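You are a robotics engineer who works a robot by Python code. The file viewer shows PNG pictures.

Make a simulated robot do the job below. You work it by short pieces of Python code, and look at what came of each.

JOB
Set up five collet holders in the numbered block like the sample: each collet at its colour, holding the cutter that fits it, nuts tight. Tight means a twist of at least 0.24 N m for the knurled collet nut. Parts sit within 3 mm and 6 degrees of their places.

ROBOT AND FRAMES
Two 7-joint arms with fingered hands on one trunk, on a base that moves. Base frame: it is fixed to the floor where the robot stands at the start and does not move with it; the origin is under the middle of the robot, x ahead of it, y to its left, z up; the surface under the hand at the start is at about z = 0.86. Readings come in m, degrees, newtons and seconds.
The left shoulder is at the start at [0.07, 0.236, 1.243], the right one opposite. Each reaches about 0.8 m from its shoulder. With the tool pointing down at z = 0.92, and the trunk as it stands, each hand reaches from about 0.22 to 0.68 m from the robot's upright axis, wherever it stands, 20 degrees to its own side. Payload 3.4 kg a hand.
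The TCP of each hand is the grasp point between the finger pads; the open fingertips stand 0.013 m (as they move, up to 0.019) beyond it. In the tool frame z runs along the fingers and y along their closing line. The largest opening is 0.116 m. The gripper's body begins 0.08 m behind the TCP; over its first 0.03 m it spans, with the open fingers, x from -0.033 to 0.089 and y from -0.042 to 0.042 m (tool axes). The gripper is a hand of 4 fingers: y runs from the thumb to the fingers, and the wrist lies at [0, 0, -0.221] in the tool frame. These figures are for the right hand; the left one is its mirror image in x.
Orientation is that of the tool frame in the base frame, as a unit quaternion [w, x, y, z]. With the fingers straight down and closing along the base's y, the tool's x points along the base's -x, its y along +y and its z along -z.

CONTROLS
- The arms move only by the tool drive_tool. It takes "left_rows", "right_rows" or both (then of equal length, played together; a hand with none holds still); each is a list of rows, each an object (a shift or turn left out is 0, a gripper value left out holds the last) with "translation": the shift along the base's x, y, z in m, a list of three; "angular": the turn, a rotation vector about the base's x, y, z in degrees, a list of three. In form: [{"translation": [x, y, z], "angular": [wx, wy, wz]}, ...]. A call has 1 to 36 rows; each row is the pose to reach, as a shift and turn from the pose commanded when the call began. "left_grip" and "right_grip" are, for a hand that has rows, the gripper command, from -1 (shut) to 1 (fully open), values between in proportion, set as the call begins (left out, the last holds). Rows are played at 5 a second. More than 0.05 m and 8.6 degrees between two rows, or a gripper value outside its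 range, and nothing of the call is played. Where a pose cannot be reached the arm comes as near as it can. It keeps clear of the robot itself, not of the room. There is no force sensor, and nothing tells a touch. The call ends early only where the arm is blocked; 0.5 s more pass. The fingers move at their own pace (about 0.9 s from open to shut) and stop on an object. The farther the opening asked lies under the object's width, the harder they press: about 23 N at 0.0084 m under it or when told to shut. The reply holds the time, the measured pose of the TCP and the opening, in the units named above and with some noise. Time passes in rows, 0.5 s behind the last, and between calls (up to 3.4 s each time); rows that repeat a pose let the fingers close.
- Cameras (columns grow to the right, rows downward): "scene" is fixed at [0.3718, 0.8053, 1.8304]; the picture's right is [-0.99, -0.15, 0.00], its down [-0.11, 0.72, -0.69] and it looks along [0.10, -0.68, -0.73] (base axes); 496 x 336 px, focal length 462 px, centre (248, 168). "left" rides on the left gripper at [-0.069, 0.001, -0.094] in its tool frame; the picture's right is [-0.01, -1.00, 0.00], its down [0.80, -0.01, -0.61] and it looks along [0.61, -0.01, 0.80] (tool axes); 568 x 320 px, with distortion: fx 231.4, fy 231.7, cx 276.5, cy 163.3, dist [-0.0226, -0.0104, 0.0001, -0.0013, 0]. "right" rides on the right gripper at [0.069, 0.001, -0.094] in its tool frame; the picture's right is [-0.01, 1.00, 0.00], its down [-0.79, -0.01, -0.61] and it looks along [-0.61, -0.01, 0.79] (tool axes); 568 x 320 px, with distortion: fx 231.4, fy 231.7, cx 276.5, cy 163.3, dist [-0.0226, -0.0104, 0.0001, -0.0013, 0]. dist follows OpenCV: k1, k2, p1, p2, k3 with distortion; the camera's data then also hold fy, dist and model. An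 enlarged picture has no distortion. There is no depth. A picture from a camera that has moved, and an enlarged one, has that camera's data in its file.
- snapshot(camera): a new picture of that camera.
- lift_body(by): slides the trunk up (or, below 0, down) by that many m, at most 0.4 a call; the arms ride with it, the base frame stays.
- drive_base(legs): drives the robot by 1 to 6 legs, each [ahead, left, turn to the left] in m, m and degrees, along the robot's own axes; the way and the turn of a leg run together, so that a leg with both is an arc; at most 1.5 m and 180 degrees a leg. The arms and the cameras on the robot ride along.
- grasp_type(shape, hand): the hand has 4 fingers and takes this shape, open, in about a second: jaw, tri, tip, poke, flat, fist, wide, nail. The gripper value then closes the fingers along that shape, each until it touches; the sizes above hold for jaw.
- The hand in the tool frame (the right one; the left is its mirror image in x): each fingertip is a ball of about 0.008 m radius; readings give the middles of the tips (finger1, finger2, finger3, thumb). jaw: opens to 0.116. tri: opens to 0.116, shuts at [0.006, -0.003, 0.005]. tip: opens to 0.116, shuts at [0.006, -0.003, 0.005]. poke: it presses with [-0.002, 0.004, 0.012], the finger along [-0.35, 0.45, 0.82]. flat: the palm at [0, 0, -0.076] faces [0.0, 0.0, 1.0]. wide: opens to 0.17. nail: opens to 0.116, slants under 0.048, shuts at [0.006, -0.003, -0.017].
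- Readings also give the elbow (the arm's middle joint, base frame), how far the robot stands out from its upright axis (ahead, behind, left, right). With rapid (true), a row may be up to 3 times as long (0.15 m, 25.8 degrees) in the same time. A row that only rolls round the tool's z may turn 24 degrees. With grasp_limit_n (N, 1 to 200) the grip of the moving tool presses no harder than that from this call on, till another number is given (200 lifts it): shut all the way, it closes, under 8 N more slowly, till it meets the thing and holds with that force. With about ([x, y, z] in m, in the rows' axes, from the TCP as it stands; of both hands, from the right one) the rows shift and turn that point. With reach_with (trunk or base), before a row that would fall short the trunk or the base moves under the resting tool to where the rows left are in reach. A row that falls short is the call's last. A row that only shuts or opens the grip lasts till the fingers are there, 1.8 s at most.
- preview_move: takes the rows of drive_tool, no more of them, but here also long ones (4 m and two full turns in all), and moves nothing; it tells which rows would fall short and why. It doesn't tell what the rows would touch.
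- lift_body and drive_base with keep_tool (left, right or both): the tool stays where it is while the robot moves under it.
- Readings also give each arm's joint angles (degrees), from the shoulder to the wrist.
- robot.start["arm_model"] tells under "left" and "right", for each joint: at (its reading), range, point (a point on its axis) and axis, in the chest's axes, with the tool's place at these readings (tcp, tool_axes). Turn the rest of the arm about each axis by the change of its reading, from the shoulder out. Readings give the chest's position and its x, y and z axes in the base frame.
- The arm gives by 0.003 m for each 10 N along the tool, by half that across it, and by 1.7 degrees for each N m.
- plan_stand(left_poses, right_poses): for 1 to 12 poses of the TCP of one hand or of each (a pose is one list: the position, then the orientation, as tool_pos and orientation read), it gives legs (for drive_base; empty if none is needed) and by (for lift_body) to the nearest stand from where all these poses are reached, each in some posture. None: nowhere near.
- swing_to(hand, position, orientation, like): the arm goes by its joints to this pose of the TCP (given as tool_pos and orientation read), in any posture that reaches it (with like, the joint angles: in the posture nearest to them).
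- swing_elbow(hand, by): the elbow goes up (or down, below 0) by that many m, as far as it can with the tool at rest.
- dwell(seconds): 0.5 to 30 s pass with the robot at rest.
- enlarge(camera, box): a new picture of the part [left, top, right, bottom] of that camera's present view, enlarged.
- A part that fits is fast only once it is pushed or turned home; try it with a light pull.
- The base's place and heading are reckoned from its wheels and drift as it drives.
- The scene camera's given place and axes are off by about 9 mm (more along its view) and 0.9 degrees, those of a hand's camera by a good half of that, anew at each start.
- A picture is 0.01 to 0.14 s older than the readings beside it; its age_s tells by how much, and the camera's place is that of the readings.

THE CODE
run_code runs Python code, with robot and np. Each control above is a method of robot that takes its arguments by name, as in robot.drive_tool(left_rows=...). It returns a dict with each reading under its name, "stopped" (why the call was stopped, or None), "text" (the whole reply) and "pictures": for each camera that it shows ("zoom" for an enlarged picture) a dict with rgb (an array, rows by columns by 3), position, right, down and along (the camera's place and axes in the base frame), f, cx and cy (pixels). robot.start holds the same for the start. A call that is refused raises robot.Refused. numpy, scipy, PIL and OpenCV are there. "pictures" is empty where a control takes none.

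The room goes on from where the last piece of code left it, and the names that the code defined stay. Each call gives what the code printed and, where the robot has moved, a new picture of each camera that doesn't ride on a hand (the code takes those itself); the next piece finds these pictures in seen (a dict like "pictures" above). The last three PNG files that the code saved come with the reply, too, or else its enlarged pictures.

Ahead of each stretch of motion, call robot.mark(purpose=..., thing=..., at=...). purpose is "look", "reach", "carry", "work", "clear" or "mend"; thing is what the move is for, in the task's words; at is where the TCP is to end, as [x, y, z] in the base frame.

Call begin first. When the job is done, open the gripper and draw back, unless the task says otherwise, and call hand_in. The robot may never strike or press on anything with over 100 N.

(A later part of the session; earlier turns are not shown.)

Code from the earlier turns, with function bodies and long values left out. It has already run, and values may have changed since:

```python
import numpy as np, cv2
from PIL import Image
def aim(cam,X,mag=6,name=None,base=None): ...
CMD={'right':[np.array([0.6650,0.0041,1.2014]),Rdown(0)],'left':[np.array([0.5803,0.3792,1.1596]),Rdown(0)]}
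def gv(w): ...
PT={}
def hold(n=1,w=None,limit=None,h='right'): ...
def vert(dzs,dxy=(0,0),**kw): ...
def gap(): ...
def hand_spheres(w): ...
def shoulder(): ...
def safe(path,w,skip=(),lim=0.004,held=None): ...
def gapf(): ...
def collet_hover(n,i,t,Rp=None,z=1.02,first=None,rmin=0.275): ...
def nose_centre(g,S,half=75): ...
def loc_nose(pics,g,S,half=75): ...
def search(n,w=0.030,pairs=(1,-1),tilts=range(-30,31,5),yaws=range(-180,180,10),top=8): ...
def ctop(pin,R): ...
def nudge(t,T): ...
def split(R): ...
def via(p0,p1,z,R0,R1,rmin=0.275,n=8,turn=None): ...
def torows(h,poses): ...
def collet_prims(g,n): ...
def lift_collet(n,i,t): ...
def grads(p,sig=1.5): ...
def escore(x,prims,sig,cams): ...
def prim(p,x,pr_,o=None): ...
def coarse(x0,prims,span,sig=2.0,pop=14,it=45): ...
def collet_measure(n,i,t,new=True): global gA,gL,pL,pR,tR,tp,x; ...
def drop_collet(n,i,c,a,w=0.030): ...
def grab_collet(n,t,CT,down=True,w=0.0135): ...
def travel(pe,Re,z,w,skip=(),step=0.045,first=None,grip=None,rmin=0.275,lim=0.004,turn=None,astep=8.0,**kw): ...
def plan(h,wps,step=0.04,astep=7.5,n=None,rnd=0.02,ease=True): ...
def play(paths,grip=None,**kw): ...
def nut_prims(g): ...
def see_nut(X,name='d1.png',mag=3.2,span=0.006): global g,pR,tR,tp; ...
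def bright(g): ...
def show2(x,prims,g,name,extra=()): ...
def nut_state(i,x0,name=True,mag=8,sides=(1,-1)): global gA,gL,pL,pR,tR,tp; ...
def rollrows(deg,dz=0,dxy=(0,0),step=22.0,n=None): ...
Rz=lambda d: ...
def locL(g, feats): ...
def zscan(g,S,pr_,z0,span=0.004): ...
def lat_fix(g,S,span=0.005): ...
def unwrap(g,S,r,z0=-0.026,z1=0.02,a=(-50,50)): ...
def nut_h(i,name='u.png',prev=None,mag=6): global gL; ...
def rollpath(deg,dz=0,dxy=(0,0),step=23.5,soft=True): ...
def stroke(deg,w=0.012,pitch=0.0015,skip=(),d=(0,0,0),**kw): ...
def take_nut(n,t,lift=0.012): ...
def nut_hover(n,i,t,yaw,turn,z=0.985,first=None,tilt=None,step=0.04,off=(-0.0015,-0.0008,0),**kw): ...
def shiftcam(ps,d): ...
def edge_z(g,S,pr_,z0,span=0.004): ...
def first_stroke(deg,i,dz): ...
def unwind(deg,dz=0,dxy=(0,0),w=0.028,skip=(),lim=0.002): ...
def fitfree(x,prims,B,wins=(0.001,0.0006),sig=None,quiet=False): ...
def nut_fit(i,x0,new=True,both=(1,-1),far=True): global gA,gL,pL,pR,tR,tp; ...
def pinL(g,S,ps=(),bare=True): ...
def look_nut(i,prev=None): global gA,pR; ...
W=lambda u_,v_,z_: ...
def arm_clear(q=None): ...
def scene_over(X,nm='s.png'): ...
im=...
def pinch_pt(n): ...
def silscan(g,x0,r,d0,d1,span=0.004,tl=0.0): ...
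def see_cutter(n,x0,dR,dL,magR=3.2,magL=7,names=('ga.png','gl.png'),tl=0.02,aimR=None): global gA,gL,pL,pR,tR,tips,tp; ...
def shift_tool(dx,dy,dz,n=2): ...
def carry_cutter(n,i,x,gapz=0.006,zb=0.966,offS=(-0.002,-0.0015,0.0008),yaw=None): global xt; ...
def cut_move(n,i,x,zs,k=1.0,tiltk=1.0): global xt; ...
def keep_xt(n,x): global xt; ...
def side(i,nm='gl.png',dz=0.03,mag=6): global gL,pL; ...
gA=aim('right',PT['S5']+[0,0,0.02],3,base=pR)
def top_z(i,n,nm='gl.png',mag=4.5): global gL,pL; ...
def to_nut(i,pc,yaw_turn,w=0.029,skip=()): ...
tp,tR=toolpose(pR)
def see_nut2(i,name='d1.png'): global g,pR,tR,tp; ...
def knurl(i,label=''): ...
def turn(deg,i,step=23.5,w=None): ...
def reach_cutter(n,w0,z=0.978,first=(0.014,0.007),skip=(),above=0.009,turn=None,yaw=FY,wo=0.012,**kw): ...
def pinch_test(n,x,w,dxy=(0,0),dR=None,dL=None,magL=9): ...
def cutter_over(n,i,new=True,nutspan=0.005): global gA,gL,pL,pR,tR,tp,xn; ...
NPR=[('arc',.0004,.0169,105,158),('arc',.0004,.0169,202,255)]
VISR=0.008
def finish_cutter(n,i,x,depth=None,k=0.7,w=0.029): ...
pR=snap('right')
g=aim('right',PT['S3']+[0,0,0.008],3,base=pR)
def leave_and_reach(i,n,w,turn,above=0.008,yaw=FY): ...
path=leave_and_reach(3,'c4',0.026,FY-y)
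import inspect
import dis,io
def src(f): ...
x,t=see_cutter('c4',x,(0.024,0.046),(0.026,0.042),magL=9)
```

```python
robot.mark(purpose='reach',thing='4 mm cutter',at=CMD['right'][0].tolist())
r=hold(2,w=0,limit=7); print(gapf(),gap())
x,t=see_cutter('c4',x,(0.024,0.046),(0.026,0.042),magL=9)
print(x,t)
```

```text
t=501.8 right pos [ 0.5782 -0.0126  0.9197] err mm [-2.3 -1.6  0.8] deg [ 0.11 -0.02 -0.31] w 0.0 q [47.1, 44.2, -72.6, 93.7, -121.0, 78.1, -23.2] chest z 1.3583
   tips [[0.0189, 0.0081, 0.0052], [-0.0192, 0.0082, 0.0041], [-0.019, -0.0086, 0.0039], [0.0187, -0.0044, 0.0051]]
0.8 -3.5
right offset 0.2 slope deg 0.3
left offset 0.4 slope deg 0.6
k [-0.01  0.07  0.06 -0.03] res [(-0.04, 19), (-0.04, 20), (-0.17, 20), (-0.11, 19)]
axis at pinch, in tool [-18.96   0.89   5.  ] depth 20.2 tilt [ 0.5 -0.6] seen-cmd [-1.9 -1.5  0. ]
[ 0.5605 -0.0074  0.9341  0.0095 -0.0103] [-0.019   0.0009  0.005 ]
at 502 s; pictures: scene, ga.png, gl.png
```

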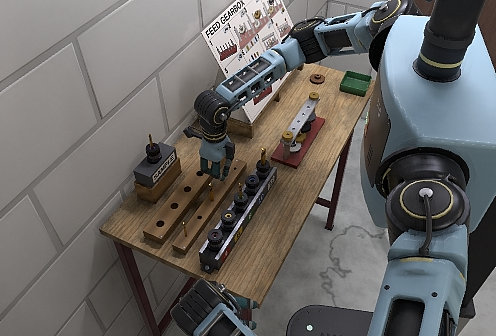

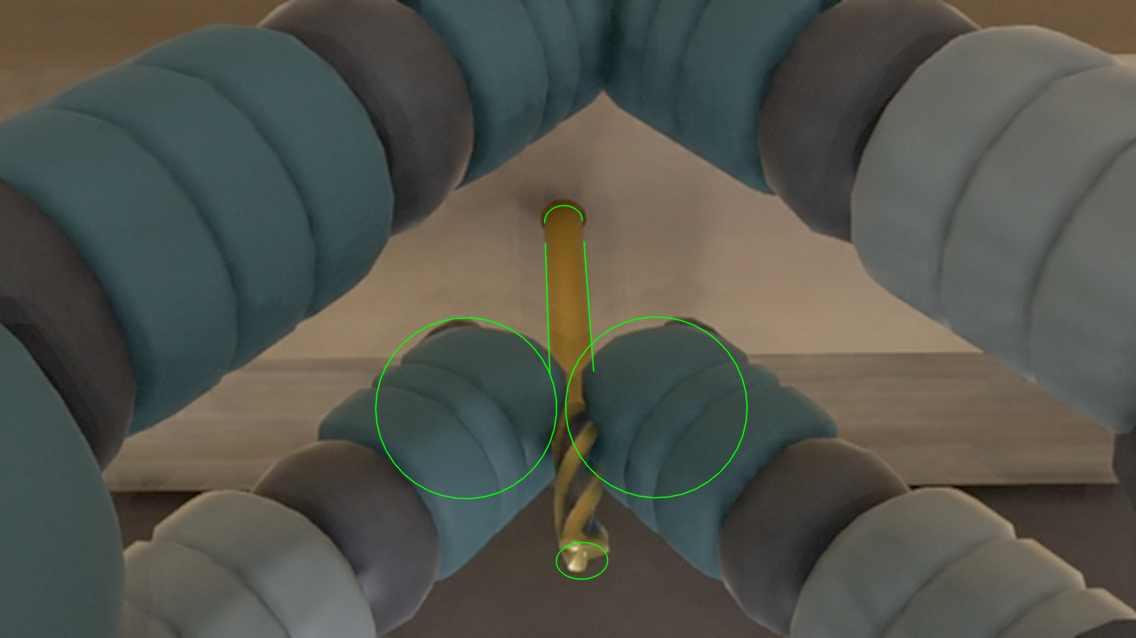

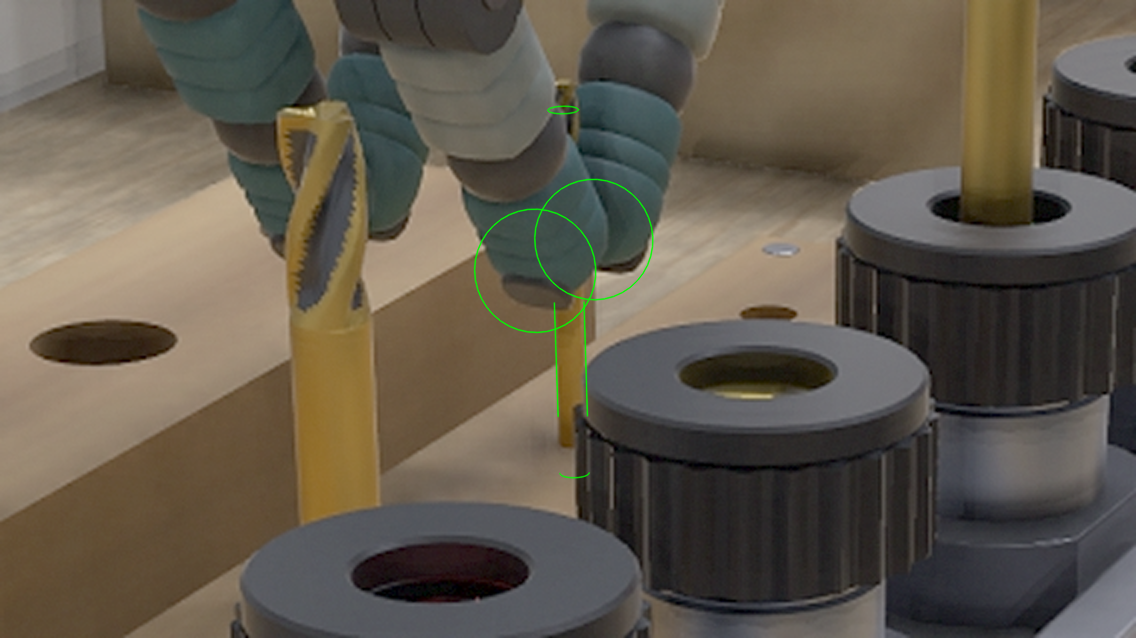

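```python
robot.mark(purpose='carry',thing='4 mm cutter',at=(CMD['right'][0]+[0,0,0.012]).tolist())
r=vert([0.004,0.012]); print(gapf(),gap())
x,t=see_cutter('c4',x+np.r_[0,0,0.012,0,0],(0.029,0.056),(0.030,0.044),tl=0.04,magL=9)
print(x,t)
```

```text
t=502.7 right pos [ 0.5793 -0.0132  0.9313] err mm [-1.2 -2.2  0.4] deg [ 0.11 -0.02 -0.31] w 0.0 q [47.7, 45.1, -72.2, 95.6, -120.4, 79.4, -22.6] chest z 1.3583
   tips [[0.0195, 0.0079, 0.0044], [-0.0191, 0.0075, 0.0045], [-0.0194, -0.0076, 0.0054], [0.0187, -0.0044, 0.0051]]
-0.9 -3.7
right offset -0.3 slope deg -0.0
left offset -0.9 slope deg -2.3
k [ 0.05 -0.   -0.    0.03] res [(-0.09, 20), (-0.15, 20), (0.38, 20), (0.19, 20)]
axis at pinch, in tool [-19.11   0.76   5.  ] depth 22.7 tilt [-1.9  0.1] seen-cmd [-3.4 -0.9 -2.5]
[ 0.558  -0.0064  0.9461 -0.0329  0.0019] [-0.0191  0.0008  0.005 ]
at 503 s; pictures: scene, ga.png, gl.png
```

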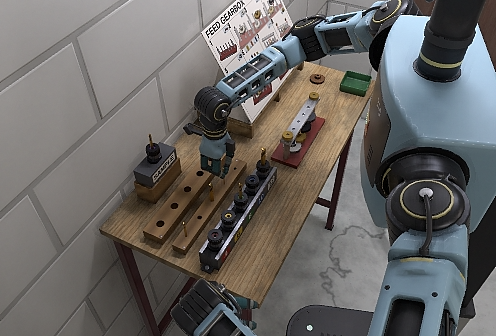

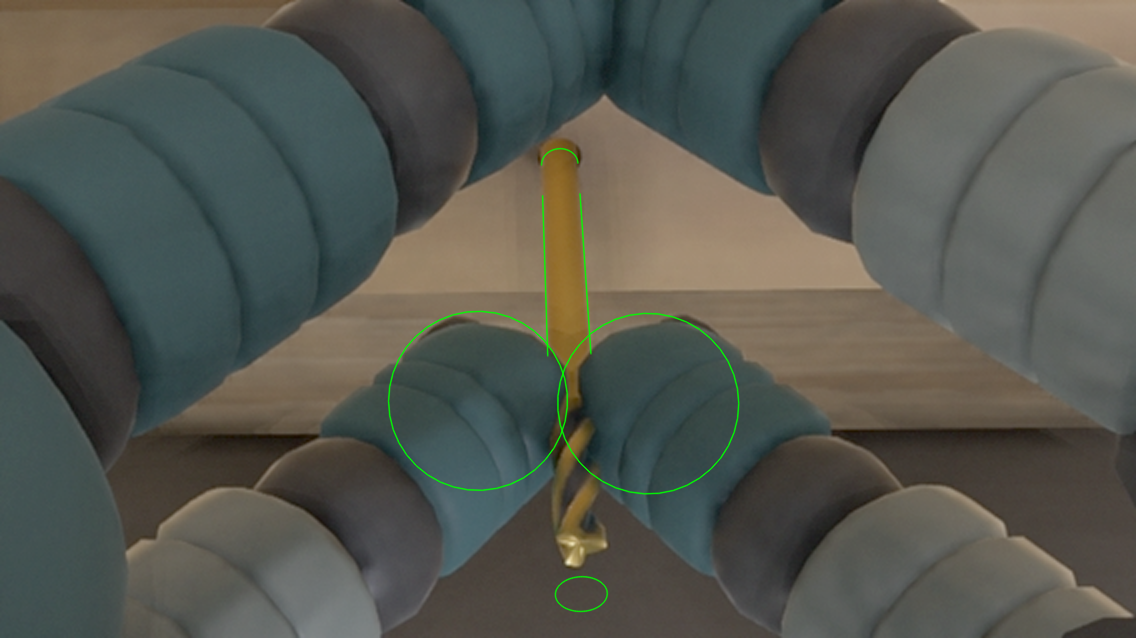

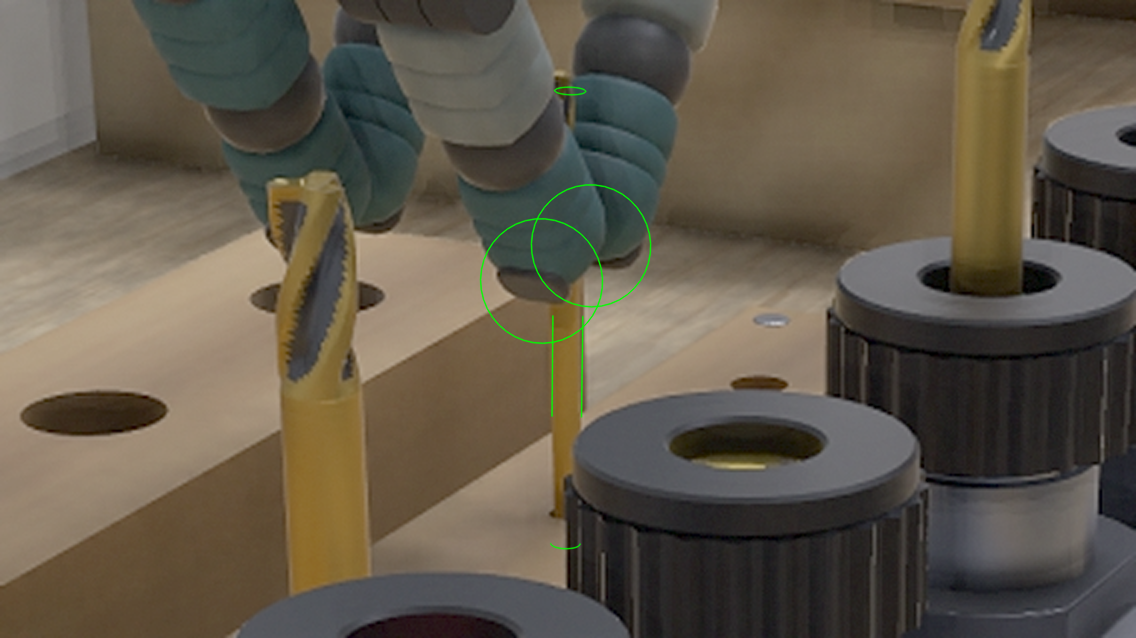

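```python
def brief(f):
    out=[];line=None
    for ins in dis.get_instructions(f):
        if ins.starts_line and ins.line_number!=line:
            line=ins.line_number; out.append('\n%s:'%line)
        if ins.opname in('RESUME','POP_TOP','COPY','SWAP','TO_BOOL','PUSH_NULL','END_FOR','GET_ITER','LOAD_FAST_AND_CLEAR','RERAISE','MAKE_CELL','COPY_FREE_VARS'): continue
        a=ins.argrepr.replace(' + NULL|self','').replace(' + NULL','')
        if ins.opname.startswith('STORE'): a='=>'+a
        elif ins.opname in('CALL','CALL_KW'): a='call%d'%ins.arg
        elif ins.opname=='BINARY_SUBSCR': a='[]'
        elif ins.opname.startswith('BUILD'): a='b%d'%ins.arg
        elif not a: a=ins.opname
        out.append(a)
    print(f.__name__,' '.join(out))
for f in (carry_cutter,keep_xt,cut_move,cutter_over,see_cutter,finish_cutter): brief(f)
```

```text
@ - np array offS call1 - =>ph 
6: p0 2 [] zb + b 2 [] - =>z 0.889 b 2 [] - =>rise 
7: seq p0 0 0 rise b3 + None b2 b1 dict 0.008 False ('step', 'ease') call2 b2 p0 0 [] p0 1 [] z b3 None b2 b1 via p0 ph z R0, Rp call5 + ph Rp b2 b1 + dict 0.028 0.012 ('step', 'rnd') call2 b2 call2 =>path 
8: CYL pop n None call2 offS OFF None None => safe path 0.008 ('table',) call3 
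9: robot mark 'carry' '%d mm cutter' round CD n [] 1000 * call1 % ph 0 0 NZ i [] gapz + 0.022 + b3 - tolist call0 ('purpose', 'thing', 'at') call3 
10: play 'right' path b1 call1 bt, ct b2 =>xt None
keep_xt 
8: 
10: campose pR call1 UNPACK_SEQUENCE =>o, R tp tR =>R_, t0 campose pR call1 0 [] campose pR items call0 b0 to L3 UNPACK_SEQUENCE =>k, v k 'fix' bool(!=) to L2 to L1 k, v MAP_ADD to L1 =>v =>k call1 0 [] - =>d 
11: axframe x call1 UNPACK_SEQUENCE =>c, a tR T c, a CL n [] * - tp - d - @ tR T c tp - d - @ b2 =>xt None 
None: 
10: =>v =>k
cut_move 
1: 
4: axframe x call1 UNPACK_SEQUENCE =>c, a c, a CL n [] * - =>b PT 'S%d' i % [] =>S 
5: a, tiltk * up 1 tiltk - * + =>a2, a2 np linalg norm a2 call1 /= =>a2 
6: align b, a2 np r_ b None 2 BINARY_SLICE S None 2 BINARY_SLICE b None 2 BINARY_SLICE - k * + S 2 [] b2 [] call3 UNPACK_SEQUENCE =>pn, Rn 
7: play 'right' zs b0 to L2 =>z, pn 0 0 z b3 + Rn b2 LIST_APPEND to L1 =>z b1 call1 RETURN_VALUE 
None: 
7: =>z
cutter_over 
1: 
4: PT 'S%d' i % [] =>S, S 0 0 NZ i [] b3 + =>N CD n [] 2 / =>r_ 
5: new to L1 
6: snap 'right' call1 =>pR snap 'left' call1 =>pL aim 'right' N b0 (0, 0, 0.014) LIST_EXTEND + 4.2 pR ('base',) call4 =>gA aim 'left' N b0 (0, 0, 0.016) LIST_EXTEND + 6 pL ('base',) call4 =>gL 
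7: pL gL pR gA b4 to L3 =>p, p pop 'fix' None call2 to L2 
8: toolpose pR call1 UNPACK_SEQUENCE =>tp =>tR np r_ N 0 0 b3 [] =>xn 
9: NPR b0 to L5 =>q gA q b2 LIST_APPEND to L4 =>q =>pr 
10: pr b1 <code object <lambda> at 0x7f4624915e30, file "code202", line 10> MAKE_FUNCTION closure =>sc 
11: max nutspan b1 <code object <genexpr> at 0x7f4624d5e4f0, file "code202", line 11> MAKE_FUNCTION closure np arange nutspan UNARY_NEGATIVE nutspan 0.0005 call3 call0 sc ('key',) call2 =>h 
12: fitfree h pr E5 None 2 BINARY_SLICE (0.0007, 0.0005) ('wins',) call4 =>h shiftcam gA pR b2 np r_ h None 2 BINARY_SLICE N None 2 BINARY_SLICE - 0 b2 [] call2 np r_ h None 2 BINARY_SLICE N None 2 BINARY_SLICE - 0 b2 [] =>dR 
13: gL ('arc', 0, 0.0078, -110, 110) b2 gL ('arc', 0.0004, 0.0169, -80, 80) b2 gL ('arc', 0.004, 0.017, -70, 70) b2 gL ('arc', 0.0004, 0.0169, 100, 150) b2 gL ('arc', 0.0004, 0.0169, 210, 260) b2 gL ('sil', 0.006, 0.015, 0.018, 0.018, 1) b2 gL ('sil', 0.006, 0.012, 0.018, 0.018, -1) b2 b7 =>pl 
14: campose gL call1 0 [] =>o np cross up N, o - call2 =>e e np linalg norm e call1 /= =>e 
15: max e pl b2 <code object <genexpr> at 0x7f46254ab280, file "code202", line 15> MAKE_FUNCTION closure np arange -0.004 0.0041 0.0004 call3 call0 call1 =>best 
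16: fitfree xn np r_ e best 1 [] * up best 2 [] * + 0 0 b3 [] + pl np r_ e 0.001 * 0 0 b3 [] E5 2 [] b2 (0.0006, 0.0005) ('wins',) call4 =>h shiftcam gL pL b2 h None 3 BINARY_SLICE N - call2 print 'shifts R' dR 1000 * round 1 call1 'L' h None 3 BINARY_SLICE N - 1000 * round 1 call1 call4 
17: tp dR - tR xt 0 [] @ + =>b tp dR - tR xt 1 [] @ + =>c, c b - np linalg norm c, b - call1 / =>a np r_ c a None 2 BINARY_SLICE a 2 [] / b2 [] =>x CL n [] =>L 
18: max 0.003 N 2 [] b 2 [] - 0.004 + call2 =>vis L HP - 0.011 + L max vis VISR call2 - b2 =>dRr L HP - 0.017 + L vis - b2 =>dLl 
19: b0 =>A b0 =>bb 
20: gA dRr b2 gL dLl b2 b2 to L7 UNPACK_SEQUENCE =>g =>dd 
21: silscan g x r_ b3 dd LIST_EXTEND INTRINSIC_LIST_TO_TUPLE 'tl' 0.06 b1 CALL_FUNCTION_EX UNPACK_SEQUENCE =>d =>k =>e A append e None 2 BINARY_SLICE call1 bb append d k dd 0 [] dd 1 [] + * 2 / + k b2 call1 to L6 
20: 
22: np linalg solve np array A call1 np array bb call1 call2 =>s x None 2 BINARY_SLICE s None None b2 0 b2 [] += => x 3 None BINARY_SLICE s None None b2 1 b2 [] += => 
23: gA dRr b2 gL dLl b2 b2 b0 to L11 UNPACK_SEQUENCE =>g =>dd (1, -1) to L10 =>s_ g 'sil' b1 dd LIST_EXTEND r_ LIST_APPEND r_ LIST_APPEND s_ LIST_APPEND INTRINSIC_LIST_TO_TUPLE b2 LIST_APPEND to L9 to L8 =>pr_ =>dd =>g =>s_ 
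24: fitfree x pr_ E5 b0 (0, 1, 3, 4) LIST_EXTEND [] (0.0005, 0.0004) np array b0 (2, 2, 2, 2) LIST_EXTEND call1 ('wins', 'sig') call5 =>x axframe x call1 UNPACK_SEQUENCE =>c =>a 
25: c a L * - =>b, c a c 2 [] S 2 [] - 0.004 - * a 2 [] / - =>m 
26: print 'bottom-rim' b, S - 1000 * round 2 call1 'axis at mouth' m S - 1000 * None 2 BINARY_SLICE round 2 call1 'tilt' np degrees x 3 None BINARY_SLICE call1 round 2 call1 'pinch in tool' tR T c a L HP - * - dR + tp - @ 1000 * round 1 call1 'seen-cmd' tp dR - CMD 'right' [] 0 [] - 1000 * round 1 call1 call10 
27: show2 x pr_ gA 'ga.png' pr b0 to L13 UNPACK_SEQUENCE =>_ =>q prim gA xn q call3 0 [] LIST_APPEND to L12 =>q =>_ prim gA xn ('arc', 0, 0.0078, 0, 360) call3 0 [] b1 + call5 show2 x pr_ gL 'gl.png' pl b0 to L15 UNPACK_SEQUENCE =>_ =>q prim gL xn q call3 0 [] LIST_APPEND to L14 =>q =>_ prim gL x 'arc' L r_ -90 90 b5 call3 0 [] b1 + call5 
28: x RETURN_VALUE 
None: 
9: =>q 
None: 
23: =>s_ =>dd =>g 
None: 
27: =>q =>_ 
None: 
27: =>q =>_
see_cutter 
12: 
15: snap 'right' call1 =>pR snap 'left' call1 =>pL toolpose pR call1 UNPACK_SEQUENCE =>tp =>tR axframe x0 call1 UNPACK_SEQUENCE =>c, a CD n [] 2 / =>r_ 
16: tp tR PINC @ + =>pin np array last 'right_fingertips' [] call1 tR T @ tp + =>tips 
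17: aim 'right' aimR to L1 pin b0 (0, 0, 0.012) LIST_EXTEND - to L2 aimR magR pR ('base',) call4 =>gA aim 'left' pin b0 (0, 0, 0.008) LIST_EXTEND - magL pL ('base',) call4 =>gL 
18: b0 =>A b0 =>b 
19: gA dR b2 gL dL b2 b2 to L4 UNPACK_SEQUENCE =>g =>dd 
20: silscan g, x0 r_ b3 dd LIST_EXTEND INTRINSIC_LIST_TO_TUPLE 'tl' tl b1 CALL_FUNCTION_EX UNPACK_SEQUENCE =>d =>k =>e dd 0 [] dd 1 [] + 2 / =>m print g 'cam' [] 'offset' round d 1000 * 2 call2 'slope deg' round np degrees k call1 1 call2 call5 
21: A append e None 2 BINARY_SLICE call1 b append d k m * + k b2 call1 to L3 
19: 
22: np linalg solve np array A call1 np array b call1 call2 =>s np array x0 float call2 =>x x None 2 BINARY_SLICE s None None b2 0 b2 [] += => x 3 None BINARY_SLICE s None None b2 1 b2 [] += => 
23: gA dR b2 gL dL b2 b2 b0 to L8 UNPACK_SEQUENCE =>g =>dd (1, -1) to L7 =>s_ g 'sil' b1 dd LIST_EXTEND r_ LIST_APPEND r_ LIST_APPEND s_ LIST_APPEND INTRINSIC_LIST_TO_TUPLE b2 LIST_APPEND to L6 to L5 =>pr_ =>dd =>g =>s_ 
24: fitfree x pr_ E5 b0 (0, 1, 3, 4) LIST_EXTEND [] (0.0005,) np array b0 (1, 1, 0.7, 0.7) LIST_EXTEND call1 ('wins', 'sig') call5 =>x axframe x call1 UNPACK_SEQUENCE =>c, a 
25: c, a c, pin - a @ * - =>q print 'axis at pinch, in tool' tR T q tp - @ 1000 * round 2 call1 'depth' round c, pin - a @ 1000 * 1 call2 'tilt' np degrees x 3 None BINARY_SLICE call1 round 1 call1 'seen-cmd' tp CMD 'right' [] 0 [] - 1000 * round 1 call1 call8 
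26: range 4 call1 b0 to L11 =>i last 'right_fingertips' [] i [] 0 [] 0 bool(<) to L10 to L9 i LIST_APPEND to L9 =>far =>i 
27: zip gA gL b2 names call2 to L15 UNPACK_SEQUENCE =>g =>nm 
28: show2 x pr_ g nm far b0 to L14 =>i sph g tips i [] call2 LIST_APPEND to L13 =>i prim g x 'arc' 0 r_ 0 360 b5 call3 0 [] prim g x 'arc' c 2 [] 0.884 - r_ -90 90 b5 call3 0 [] b2 + call5 to L12 
27: 
29: x tR T q tp - @ b2 RETURN_VALUE 
None: 
23: =>s_ =>dd =>g 
None: 
26: =>i 
None: 
28: =>i
finish_cutter 
1: 
2: axframe x call1 UNPACK_SEQUENCE =>c, a PT 'S%d' i % [] =>S, c a CL n [] * - =>b, b a HP * + =>pin, S pin - None 2 BINARY_SLICE k * =>d, depth to L1 b 2 [] S 2 [] - 0.0225 + =>D print 'shift' d 1000 * 'down' D call4 
3: vert (0.08, 0.3, 0.58, 0.84, 1) b0 to L3 =>f, D UNARY_NEGATIVE f * LIST_APPEND to L2 =>f d ('dxy',) call2 =>r 
4: side i 'ga.png' call2 
5: release '%d mm cutter' round CD n [] 1000 * call1 % w call2 top_z i, n call2 print gapf call0 gap call0 call2 
6: b0 uv S call1 None 2 BINARY_SLICE LIST_EXTEND CD n [] 2 / LIST_APPEND S 2 [] CL n [] + 0.024 - LIST_APPEND INTRINSIC_LIST_TO_TUPLE CYL 'k%d' i % => None 
None: 
3: =>f
at 503 s; pictures: none, as the robot has not moved
```

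```python
brief(carry_cutter); brief(safe)
```

```text
carry_cutter 
2: 
4: axframe x call1 UNPACK_SEQUENCE =>c, a c, a CL n [] * - =>b CMD 'right' [] UNPACK_SEQUENCE =>p0, R0 tp p0 - =>off tR T b tp - @ =>bt tR T c tp - @ =>ct 
5: yaw to L1 R0 to L2 Rdown yaw call1 =>Rp PT 'S%d' i % [] =>S S 0 0 NZ i [] gapz + b3 + Rp, bt @ - np array offS call1 - =>ph 
6: p0 2 [] zb + b 2 [] - =>z 0.889 b 2 [] - =>rise 
7: seq p0 0 0 rise b3 + None b2 b1 dict 0.008 False ('step', 'ease') call2 b2 p0 0 [] p0 1 [] z b3 None b2 b1 via p0 ph z R0, Rp call5 + ph Rp b2 b1 + dict 0.028 0.012 ('step', 'rnd') call2 b2 call2 =>path 
8: CYL pop n None call2 offS OFF None None => safe path 0.008 ('table',) call3 
9: robot mark 'carry' '%d mm cutter' round CD n [] 1000 * call1 % ph 0 0 NZ i [] gapz + 0.022 + b3 - tolist call0 ('purpose', 'thing', 'at') call3 
10: play 'right' path b1 call1 bt, ct b2 =>xt None
safe 
16: 
17: tuple CMD 'right' [] call1 b1 list path call1 + =>ps (1, None) =>worst 
18: zip ps None -1 BINARY_SLICE ps 1 None BINARY_SLICE call2 to L5 UNPACK_SEQUENCE UNPACK_SEQUENCE =>pa, Ra UNPACK_SEQUENCE =>pb, Rb 
19: (0.5, 1) to L4 =>f 
20: clear pa, pb pa - f * + OFF + Rb, w skip True call5 0 [] =>d 
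21: d 1 [] 1000 / worst 0 [] bool(<) to L3 to L2 d 1 [] 1000 / d 0 [] pa, pb pa - f * + round 3 call1 b3 =>worst to L2 
19: to L1 
18: 
22: print 'clearance' worst 'rows' len path call1 call4 worst 0 [] lim bool(>) to L6 LOAD_ASSERTION_ERROR RAISE_VARARGS None
at 503 s; pictures: none, as the robot has not moved
```

```python
top=tp+tR@np.array([-0.019,0.00085,0.005-0.0202])
x=np.r_[top,0,0]; print(x)
carry_cutter('c4',1,x,gapz=0.0045,offS=(-0.0018,-0.001,0.0005))
print(gapf(),gap())
NPR=[('arc',0.0004,0.0169,118,158),('arc',0.0004,0.0169,202,242)] if False else NPR
print(NPR,VISR)
```

```text
[ 0.5588 -0.0066  0.9436  0.      0.    ]
clearance (0.020300000000000002, 'c10', array([ 0.58 , -0.011,  0.935])) rows 16
t=506.9 right pos [0.5621 0.1962 1.0073] err mm [-0.  -2.3  0.5] deg [ 0.11 -0.02 -0.31] w 0.0 q [58.2, 14.0, -76.0, 89.5, -121.1, 94.3, -0.8] chest z 1.3585
   tips [[0.0195, 0.0079, 0.0044], [-0.0191, 0.0075, 0.0045], [-0.0193, -0.0073, 0.0047], [0.0187, -0.0044, 0.0051]]
-1.2 -3.7
[('arc', 0.0004, 0.0169, 105, 158), ('arc', 0.0004, 0.0169, 202, 255)] 0.008
at 507 s; pictures: scene
```

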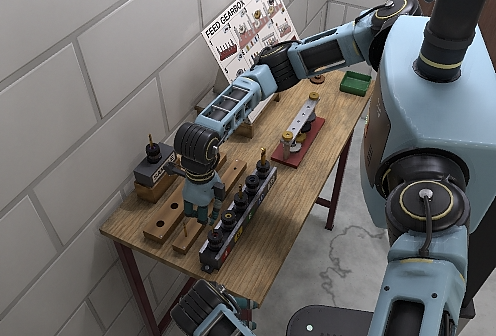

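```python
NPR=[('arc',0.0004,0.0169,118,158),('arc',0.0004,0.0169,202,242)]; VISR=0.016
x=cutter_over('c4',1)
```

```text
k [-0.13  0.05] res [(0.01, 6), (0.0, 8)]
k [ 0.03 -0.09] res [(0.17, 43), (-0.18, 32), (-0.09, 28), (-0.06, 10), (-0.06, 10), (-0.31, 20), (-0.07, 20)]
shifts R [-2.1  0.6  0. ] L [-1.9 -0.4  1.9]
k [ 0.17 -0.05  0.3  -0.17] res [(-0.0, 20), (-0.01, 20), (0.04, 20), (0.01, 20)]
bottom-rim [ 3.92 -1.09 14.71] axis at mouth [ 3.84 -1.  ] tilt [ 0.41 -0.45] pinch in tool [-16.5   0.7   4.3] seen-cmd [-0.1 -2.   0.4]
at 507 s; pictures: ga.png, gl.png
```

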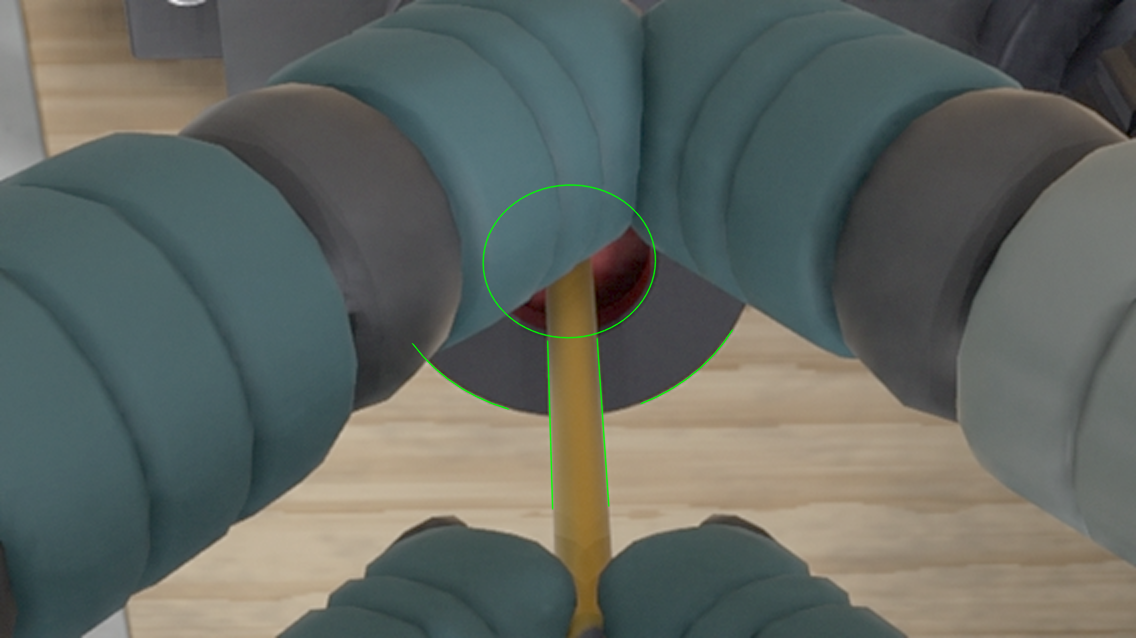

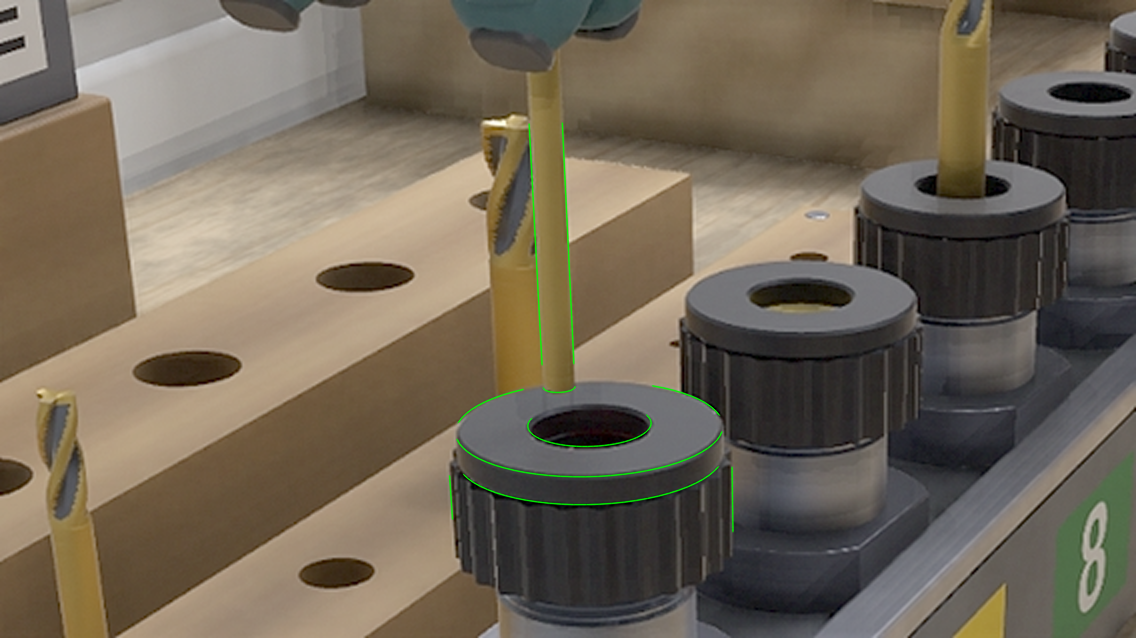

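```python
robot.mark(purpose='carry',thing='4 mm cutter',at=(CMD['right'][0]+[-0.0038,0.001,-0.0087]).tolist())
keep_xt('c4',x)
cut_move('c4',1,x,(0.014,0.0095,0.0062),k=0.92,tiltk=0.5)
NPR=[('arc',0.0004,0.0169,118,158),('arc',0.0004,0.0169,202,250)]; VISR=0.010
x=cutter_over('c4',1)
```

```text
t=507.9 right pos [0.5567 0.1973 1.0013] err mm [-1.6 -2.4  2.9] deg [ 0.25  0.32 -0.2 ] w 0.0 q [57.5, 14.0, -76.7, 89.7, -121.7, 93.6, -0.3] chest z 1.3585
   tips [[0.0195, 0.0079, 0.0044], [-0.0191, 0.0075, 0.0045], [-0.0193, -0.0073, 0.0047], [0.0187, -0.0044, 0.0051]]
k [-0.02  0.06] res [(-0.0, 6), (-0.01, 9)]
k [-0.03 -0.11] res [(0.01, 44), (0.05, 30), (0.02, 27), (0.14, 9), (0.19, 10), (-0.22, 20), (-0.07, 20)]
shifts R [-0.5 -0.4  0. ] L [-2.  -0.4  1.5]
k [-0.21 -0.01 -0.16 -0.03] res [(-0.0, 20), (-0.0, 20), (0.0, 20), (0.0, 20)]
bottom-rim [-0.34  0.04  6.56] axis at mouth [-0.37  0.07] tilt [ 0.51 -0.6 ] pinch in tool [-15.8   0.7   4.3] seen-cmd [-1.1 -2.   0.7]
at 508 s; pictures: scene, ga.png, gl.png
```

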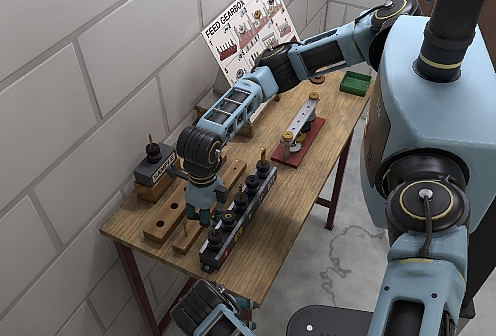

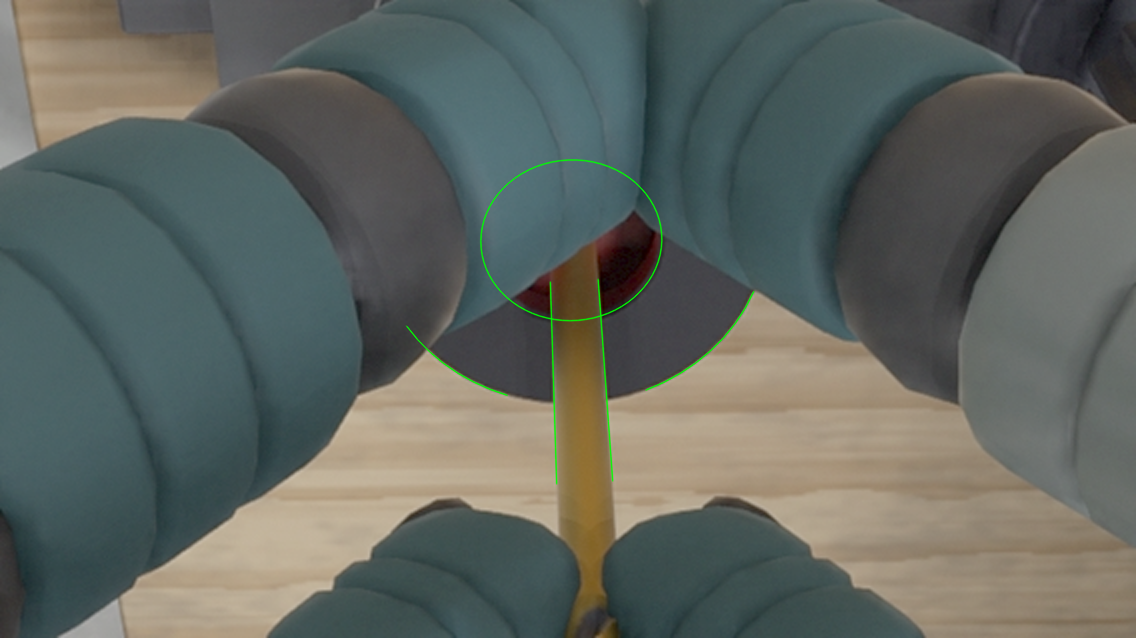

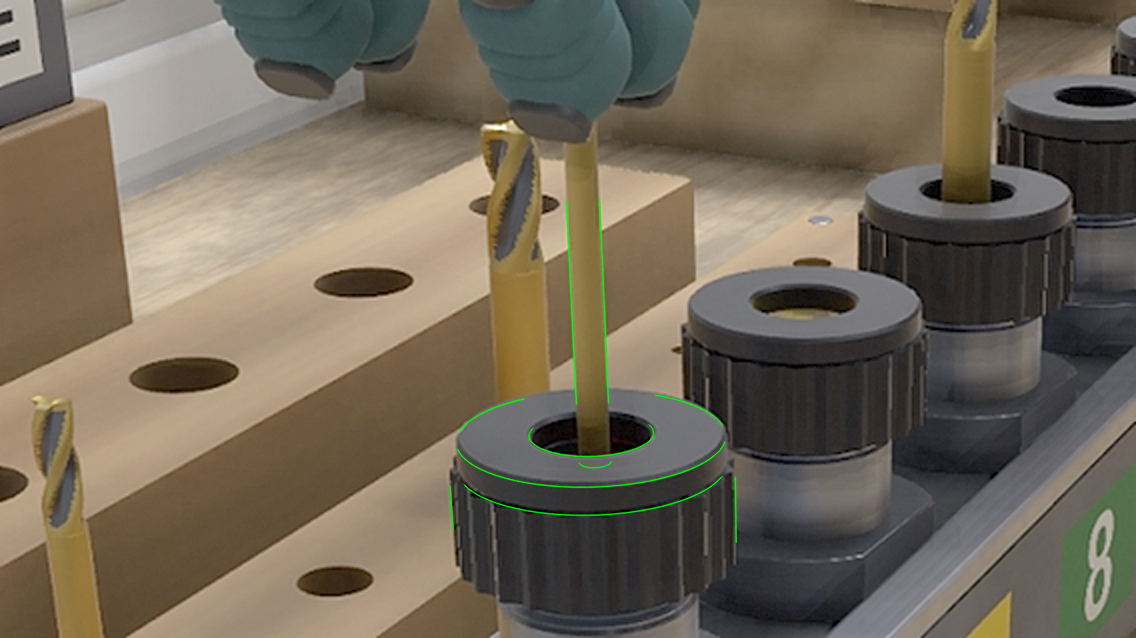

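```python
robot.mark(purpose='carry',thing='4 mm cutter',at=(CMD['right'][0]+[0,0,-0.006]).tolist())
keep_xt('c4',x)
g_before=gA.copy()
r=vert([-0.002,-0.004,-0.006],dxy=(0.0003,0))
VISR=0.008
x=cutter_over('c4',1)
see_top=aim('right',tp+tR@np.array([-0.019,0,-0.005]),4,pR) if False else None
```

```text
t=509.0 right pos [0.5561 0.1972 0.9921] err mm [-2.5 -2.5 -0.3] deg [ 0.23  0.2  -0.31] w 0.0 q [57.1, 13.7, -77.1, 88.8, -122.2, 92.8, -0.6] chest z 1.3585
   tips [[0.0195, 0.0079, 0.0044], [-0.0191, 0.0075, 0.0045], [-0.0193, -0.0073, 0.0047], [0.0187, -0.0044, 0.0051]]
k [-0.15  0.15] res [(-0.01, 8), (-0.0, 9)]
k [ 0.05 -0.09] res [(0.02, 44), (0.07, 30), (0.03, 26), (0.17, 10), (0.17, 10), (-0.37, 17), (-0.04, 20)]
shifts R [-0.6  1.1  0. ] L [-1.9 -0.4  1.5]
k [-0.76 -0.   -0.67 -0.18] res [(0.01, 17), (0.0, 20), (-0.0, 19), (0.0, 20)]
bottom-rim [-0.47  0.32  0.39] axis at mouth [-0.41  0.33] tilt [0.95 0.19] pinch in tool [-15.9   0.7   4.3] seen-cmd [-1.  -1.1  0.5]
at 509 s; pictures: scene, ga.png, gl.png
```

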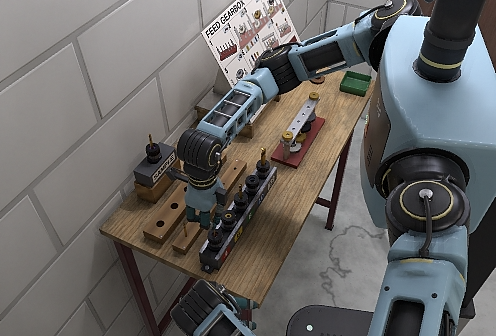

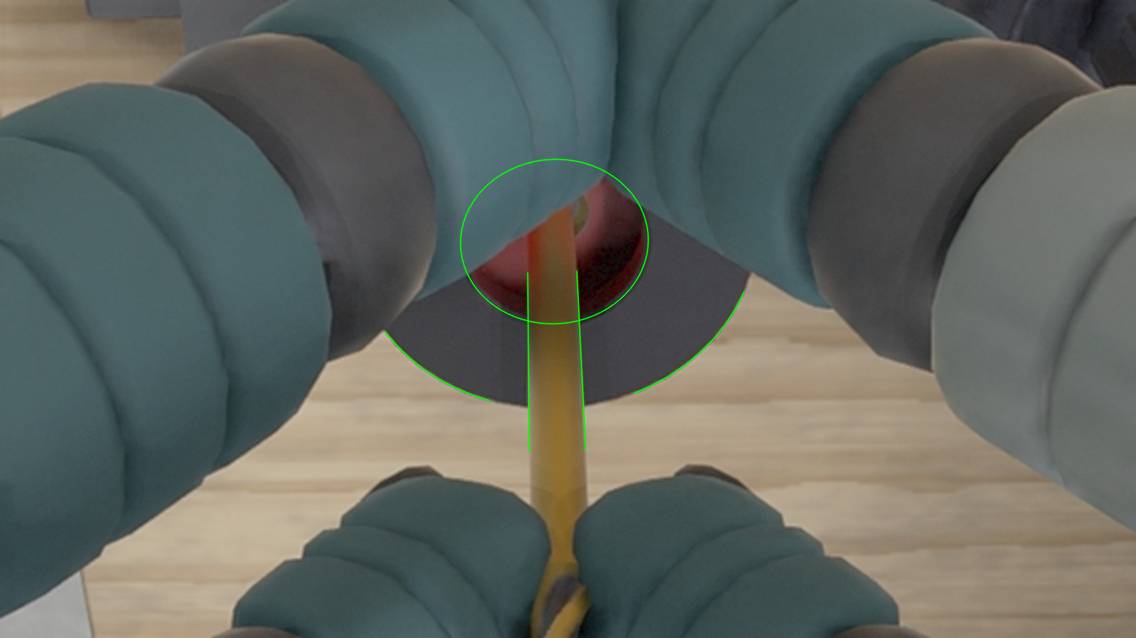

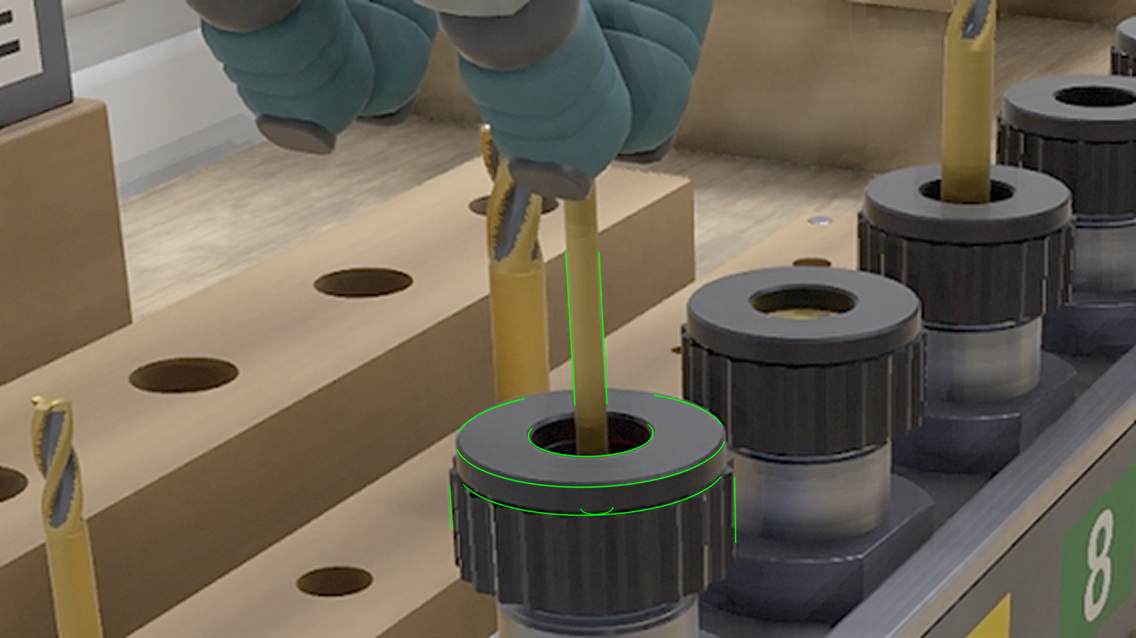

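```python
g=aim('right',PT['S1']+[0,0,0.005],10,pR)
from PIL import Image
im=np.clip((g['rgb']/255.)**0.6*255,0,255).astype('uint8')
Image.fromarray(im).resize((1136,640),Image.BICUBIC).save('z1.png')
```

```text
Traceback (most recent call last):
  File "code222", line 1, in <module>
    g=aim('right',PT['S1']+[0,0,0.005],10,pR)
  File "code16", line 33, in aim
    c=np.clip(c,[w,h],[W-w,H-h]); return zoom(cam,[c[0]-w,c[1]-h,c[0]+w,c[1]+h],name)
                                         ~~~~^^^^^^^^^^^^^^^^^^^^^^^^^^^^^^^^^^^^^^^^
  File "code16", line 25, in zoom
    if name: save(z,name,scale)
             ~~~~^^^^^^^^^^^^^^
  File "code1", line 8, in save
    im.save(name)
    ~~~~~~~^^^^^^
ValueError: unknown file extension:
at 509 s; pictures: 1124_zoom.png
```

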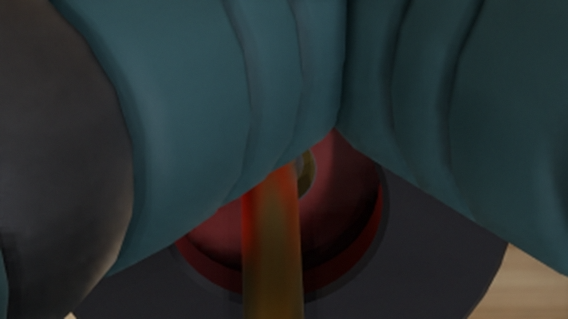

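```python
robot.mark(purpose='carry',thing='4 mm cutter',at=(CMD['right'][0]+[0,0,-0.022]).tolist())
finish_cutter('c4',1,x,depth=0.022)
```

```text
shift [-0.2554 -0.3382] down 0.022
t=510.5 right pos [0.557  0.1987 0.9714] err mm [-1.4 -0.6  1. ] deg [ 0.25  0.32 -0.31] w 0.0 q [55.6, 13.3, -78.6, 86.4, -123.6, 89.9, -1.5] chest z 1.3585
   tips [[0.0195, 0.0079, 0.0044], [-0.0191, 0.0075, 0.0045], [-0.0193, -0.0073, 0.0047], [0.0187, -0.0044, 0.0051]]
t=511.4 right pos [0.557  0.1988 0.9715] err mm [-1.4 -0.5  1.1] deg [ 0.34  0.18 -0.31] w 0.0294 q [55.6, 13.3, -78.6, 86.4, -123.6, 89.9, -1.5] chest z 1.3585
   tips [[0.0189, 0.0219, 0.005], [-0.0193, 0.023, 0.0041], [-0.0191, -0.0233, 0.0045], [0.0192, -0.0215, 0.0036]]
30.3 27.4
at 511 s; pictures: scene, ga.png, gl.png
```

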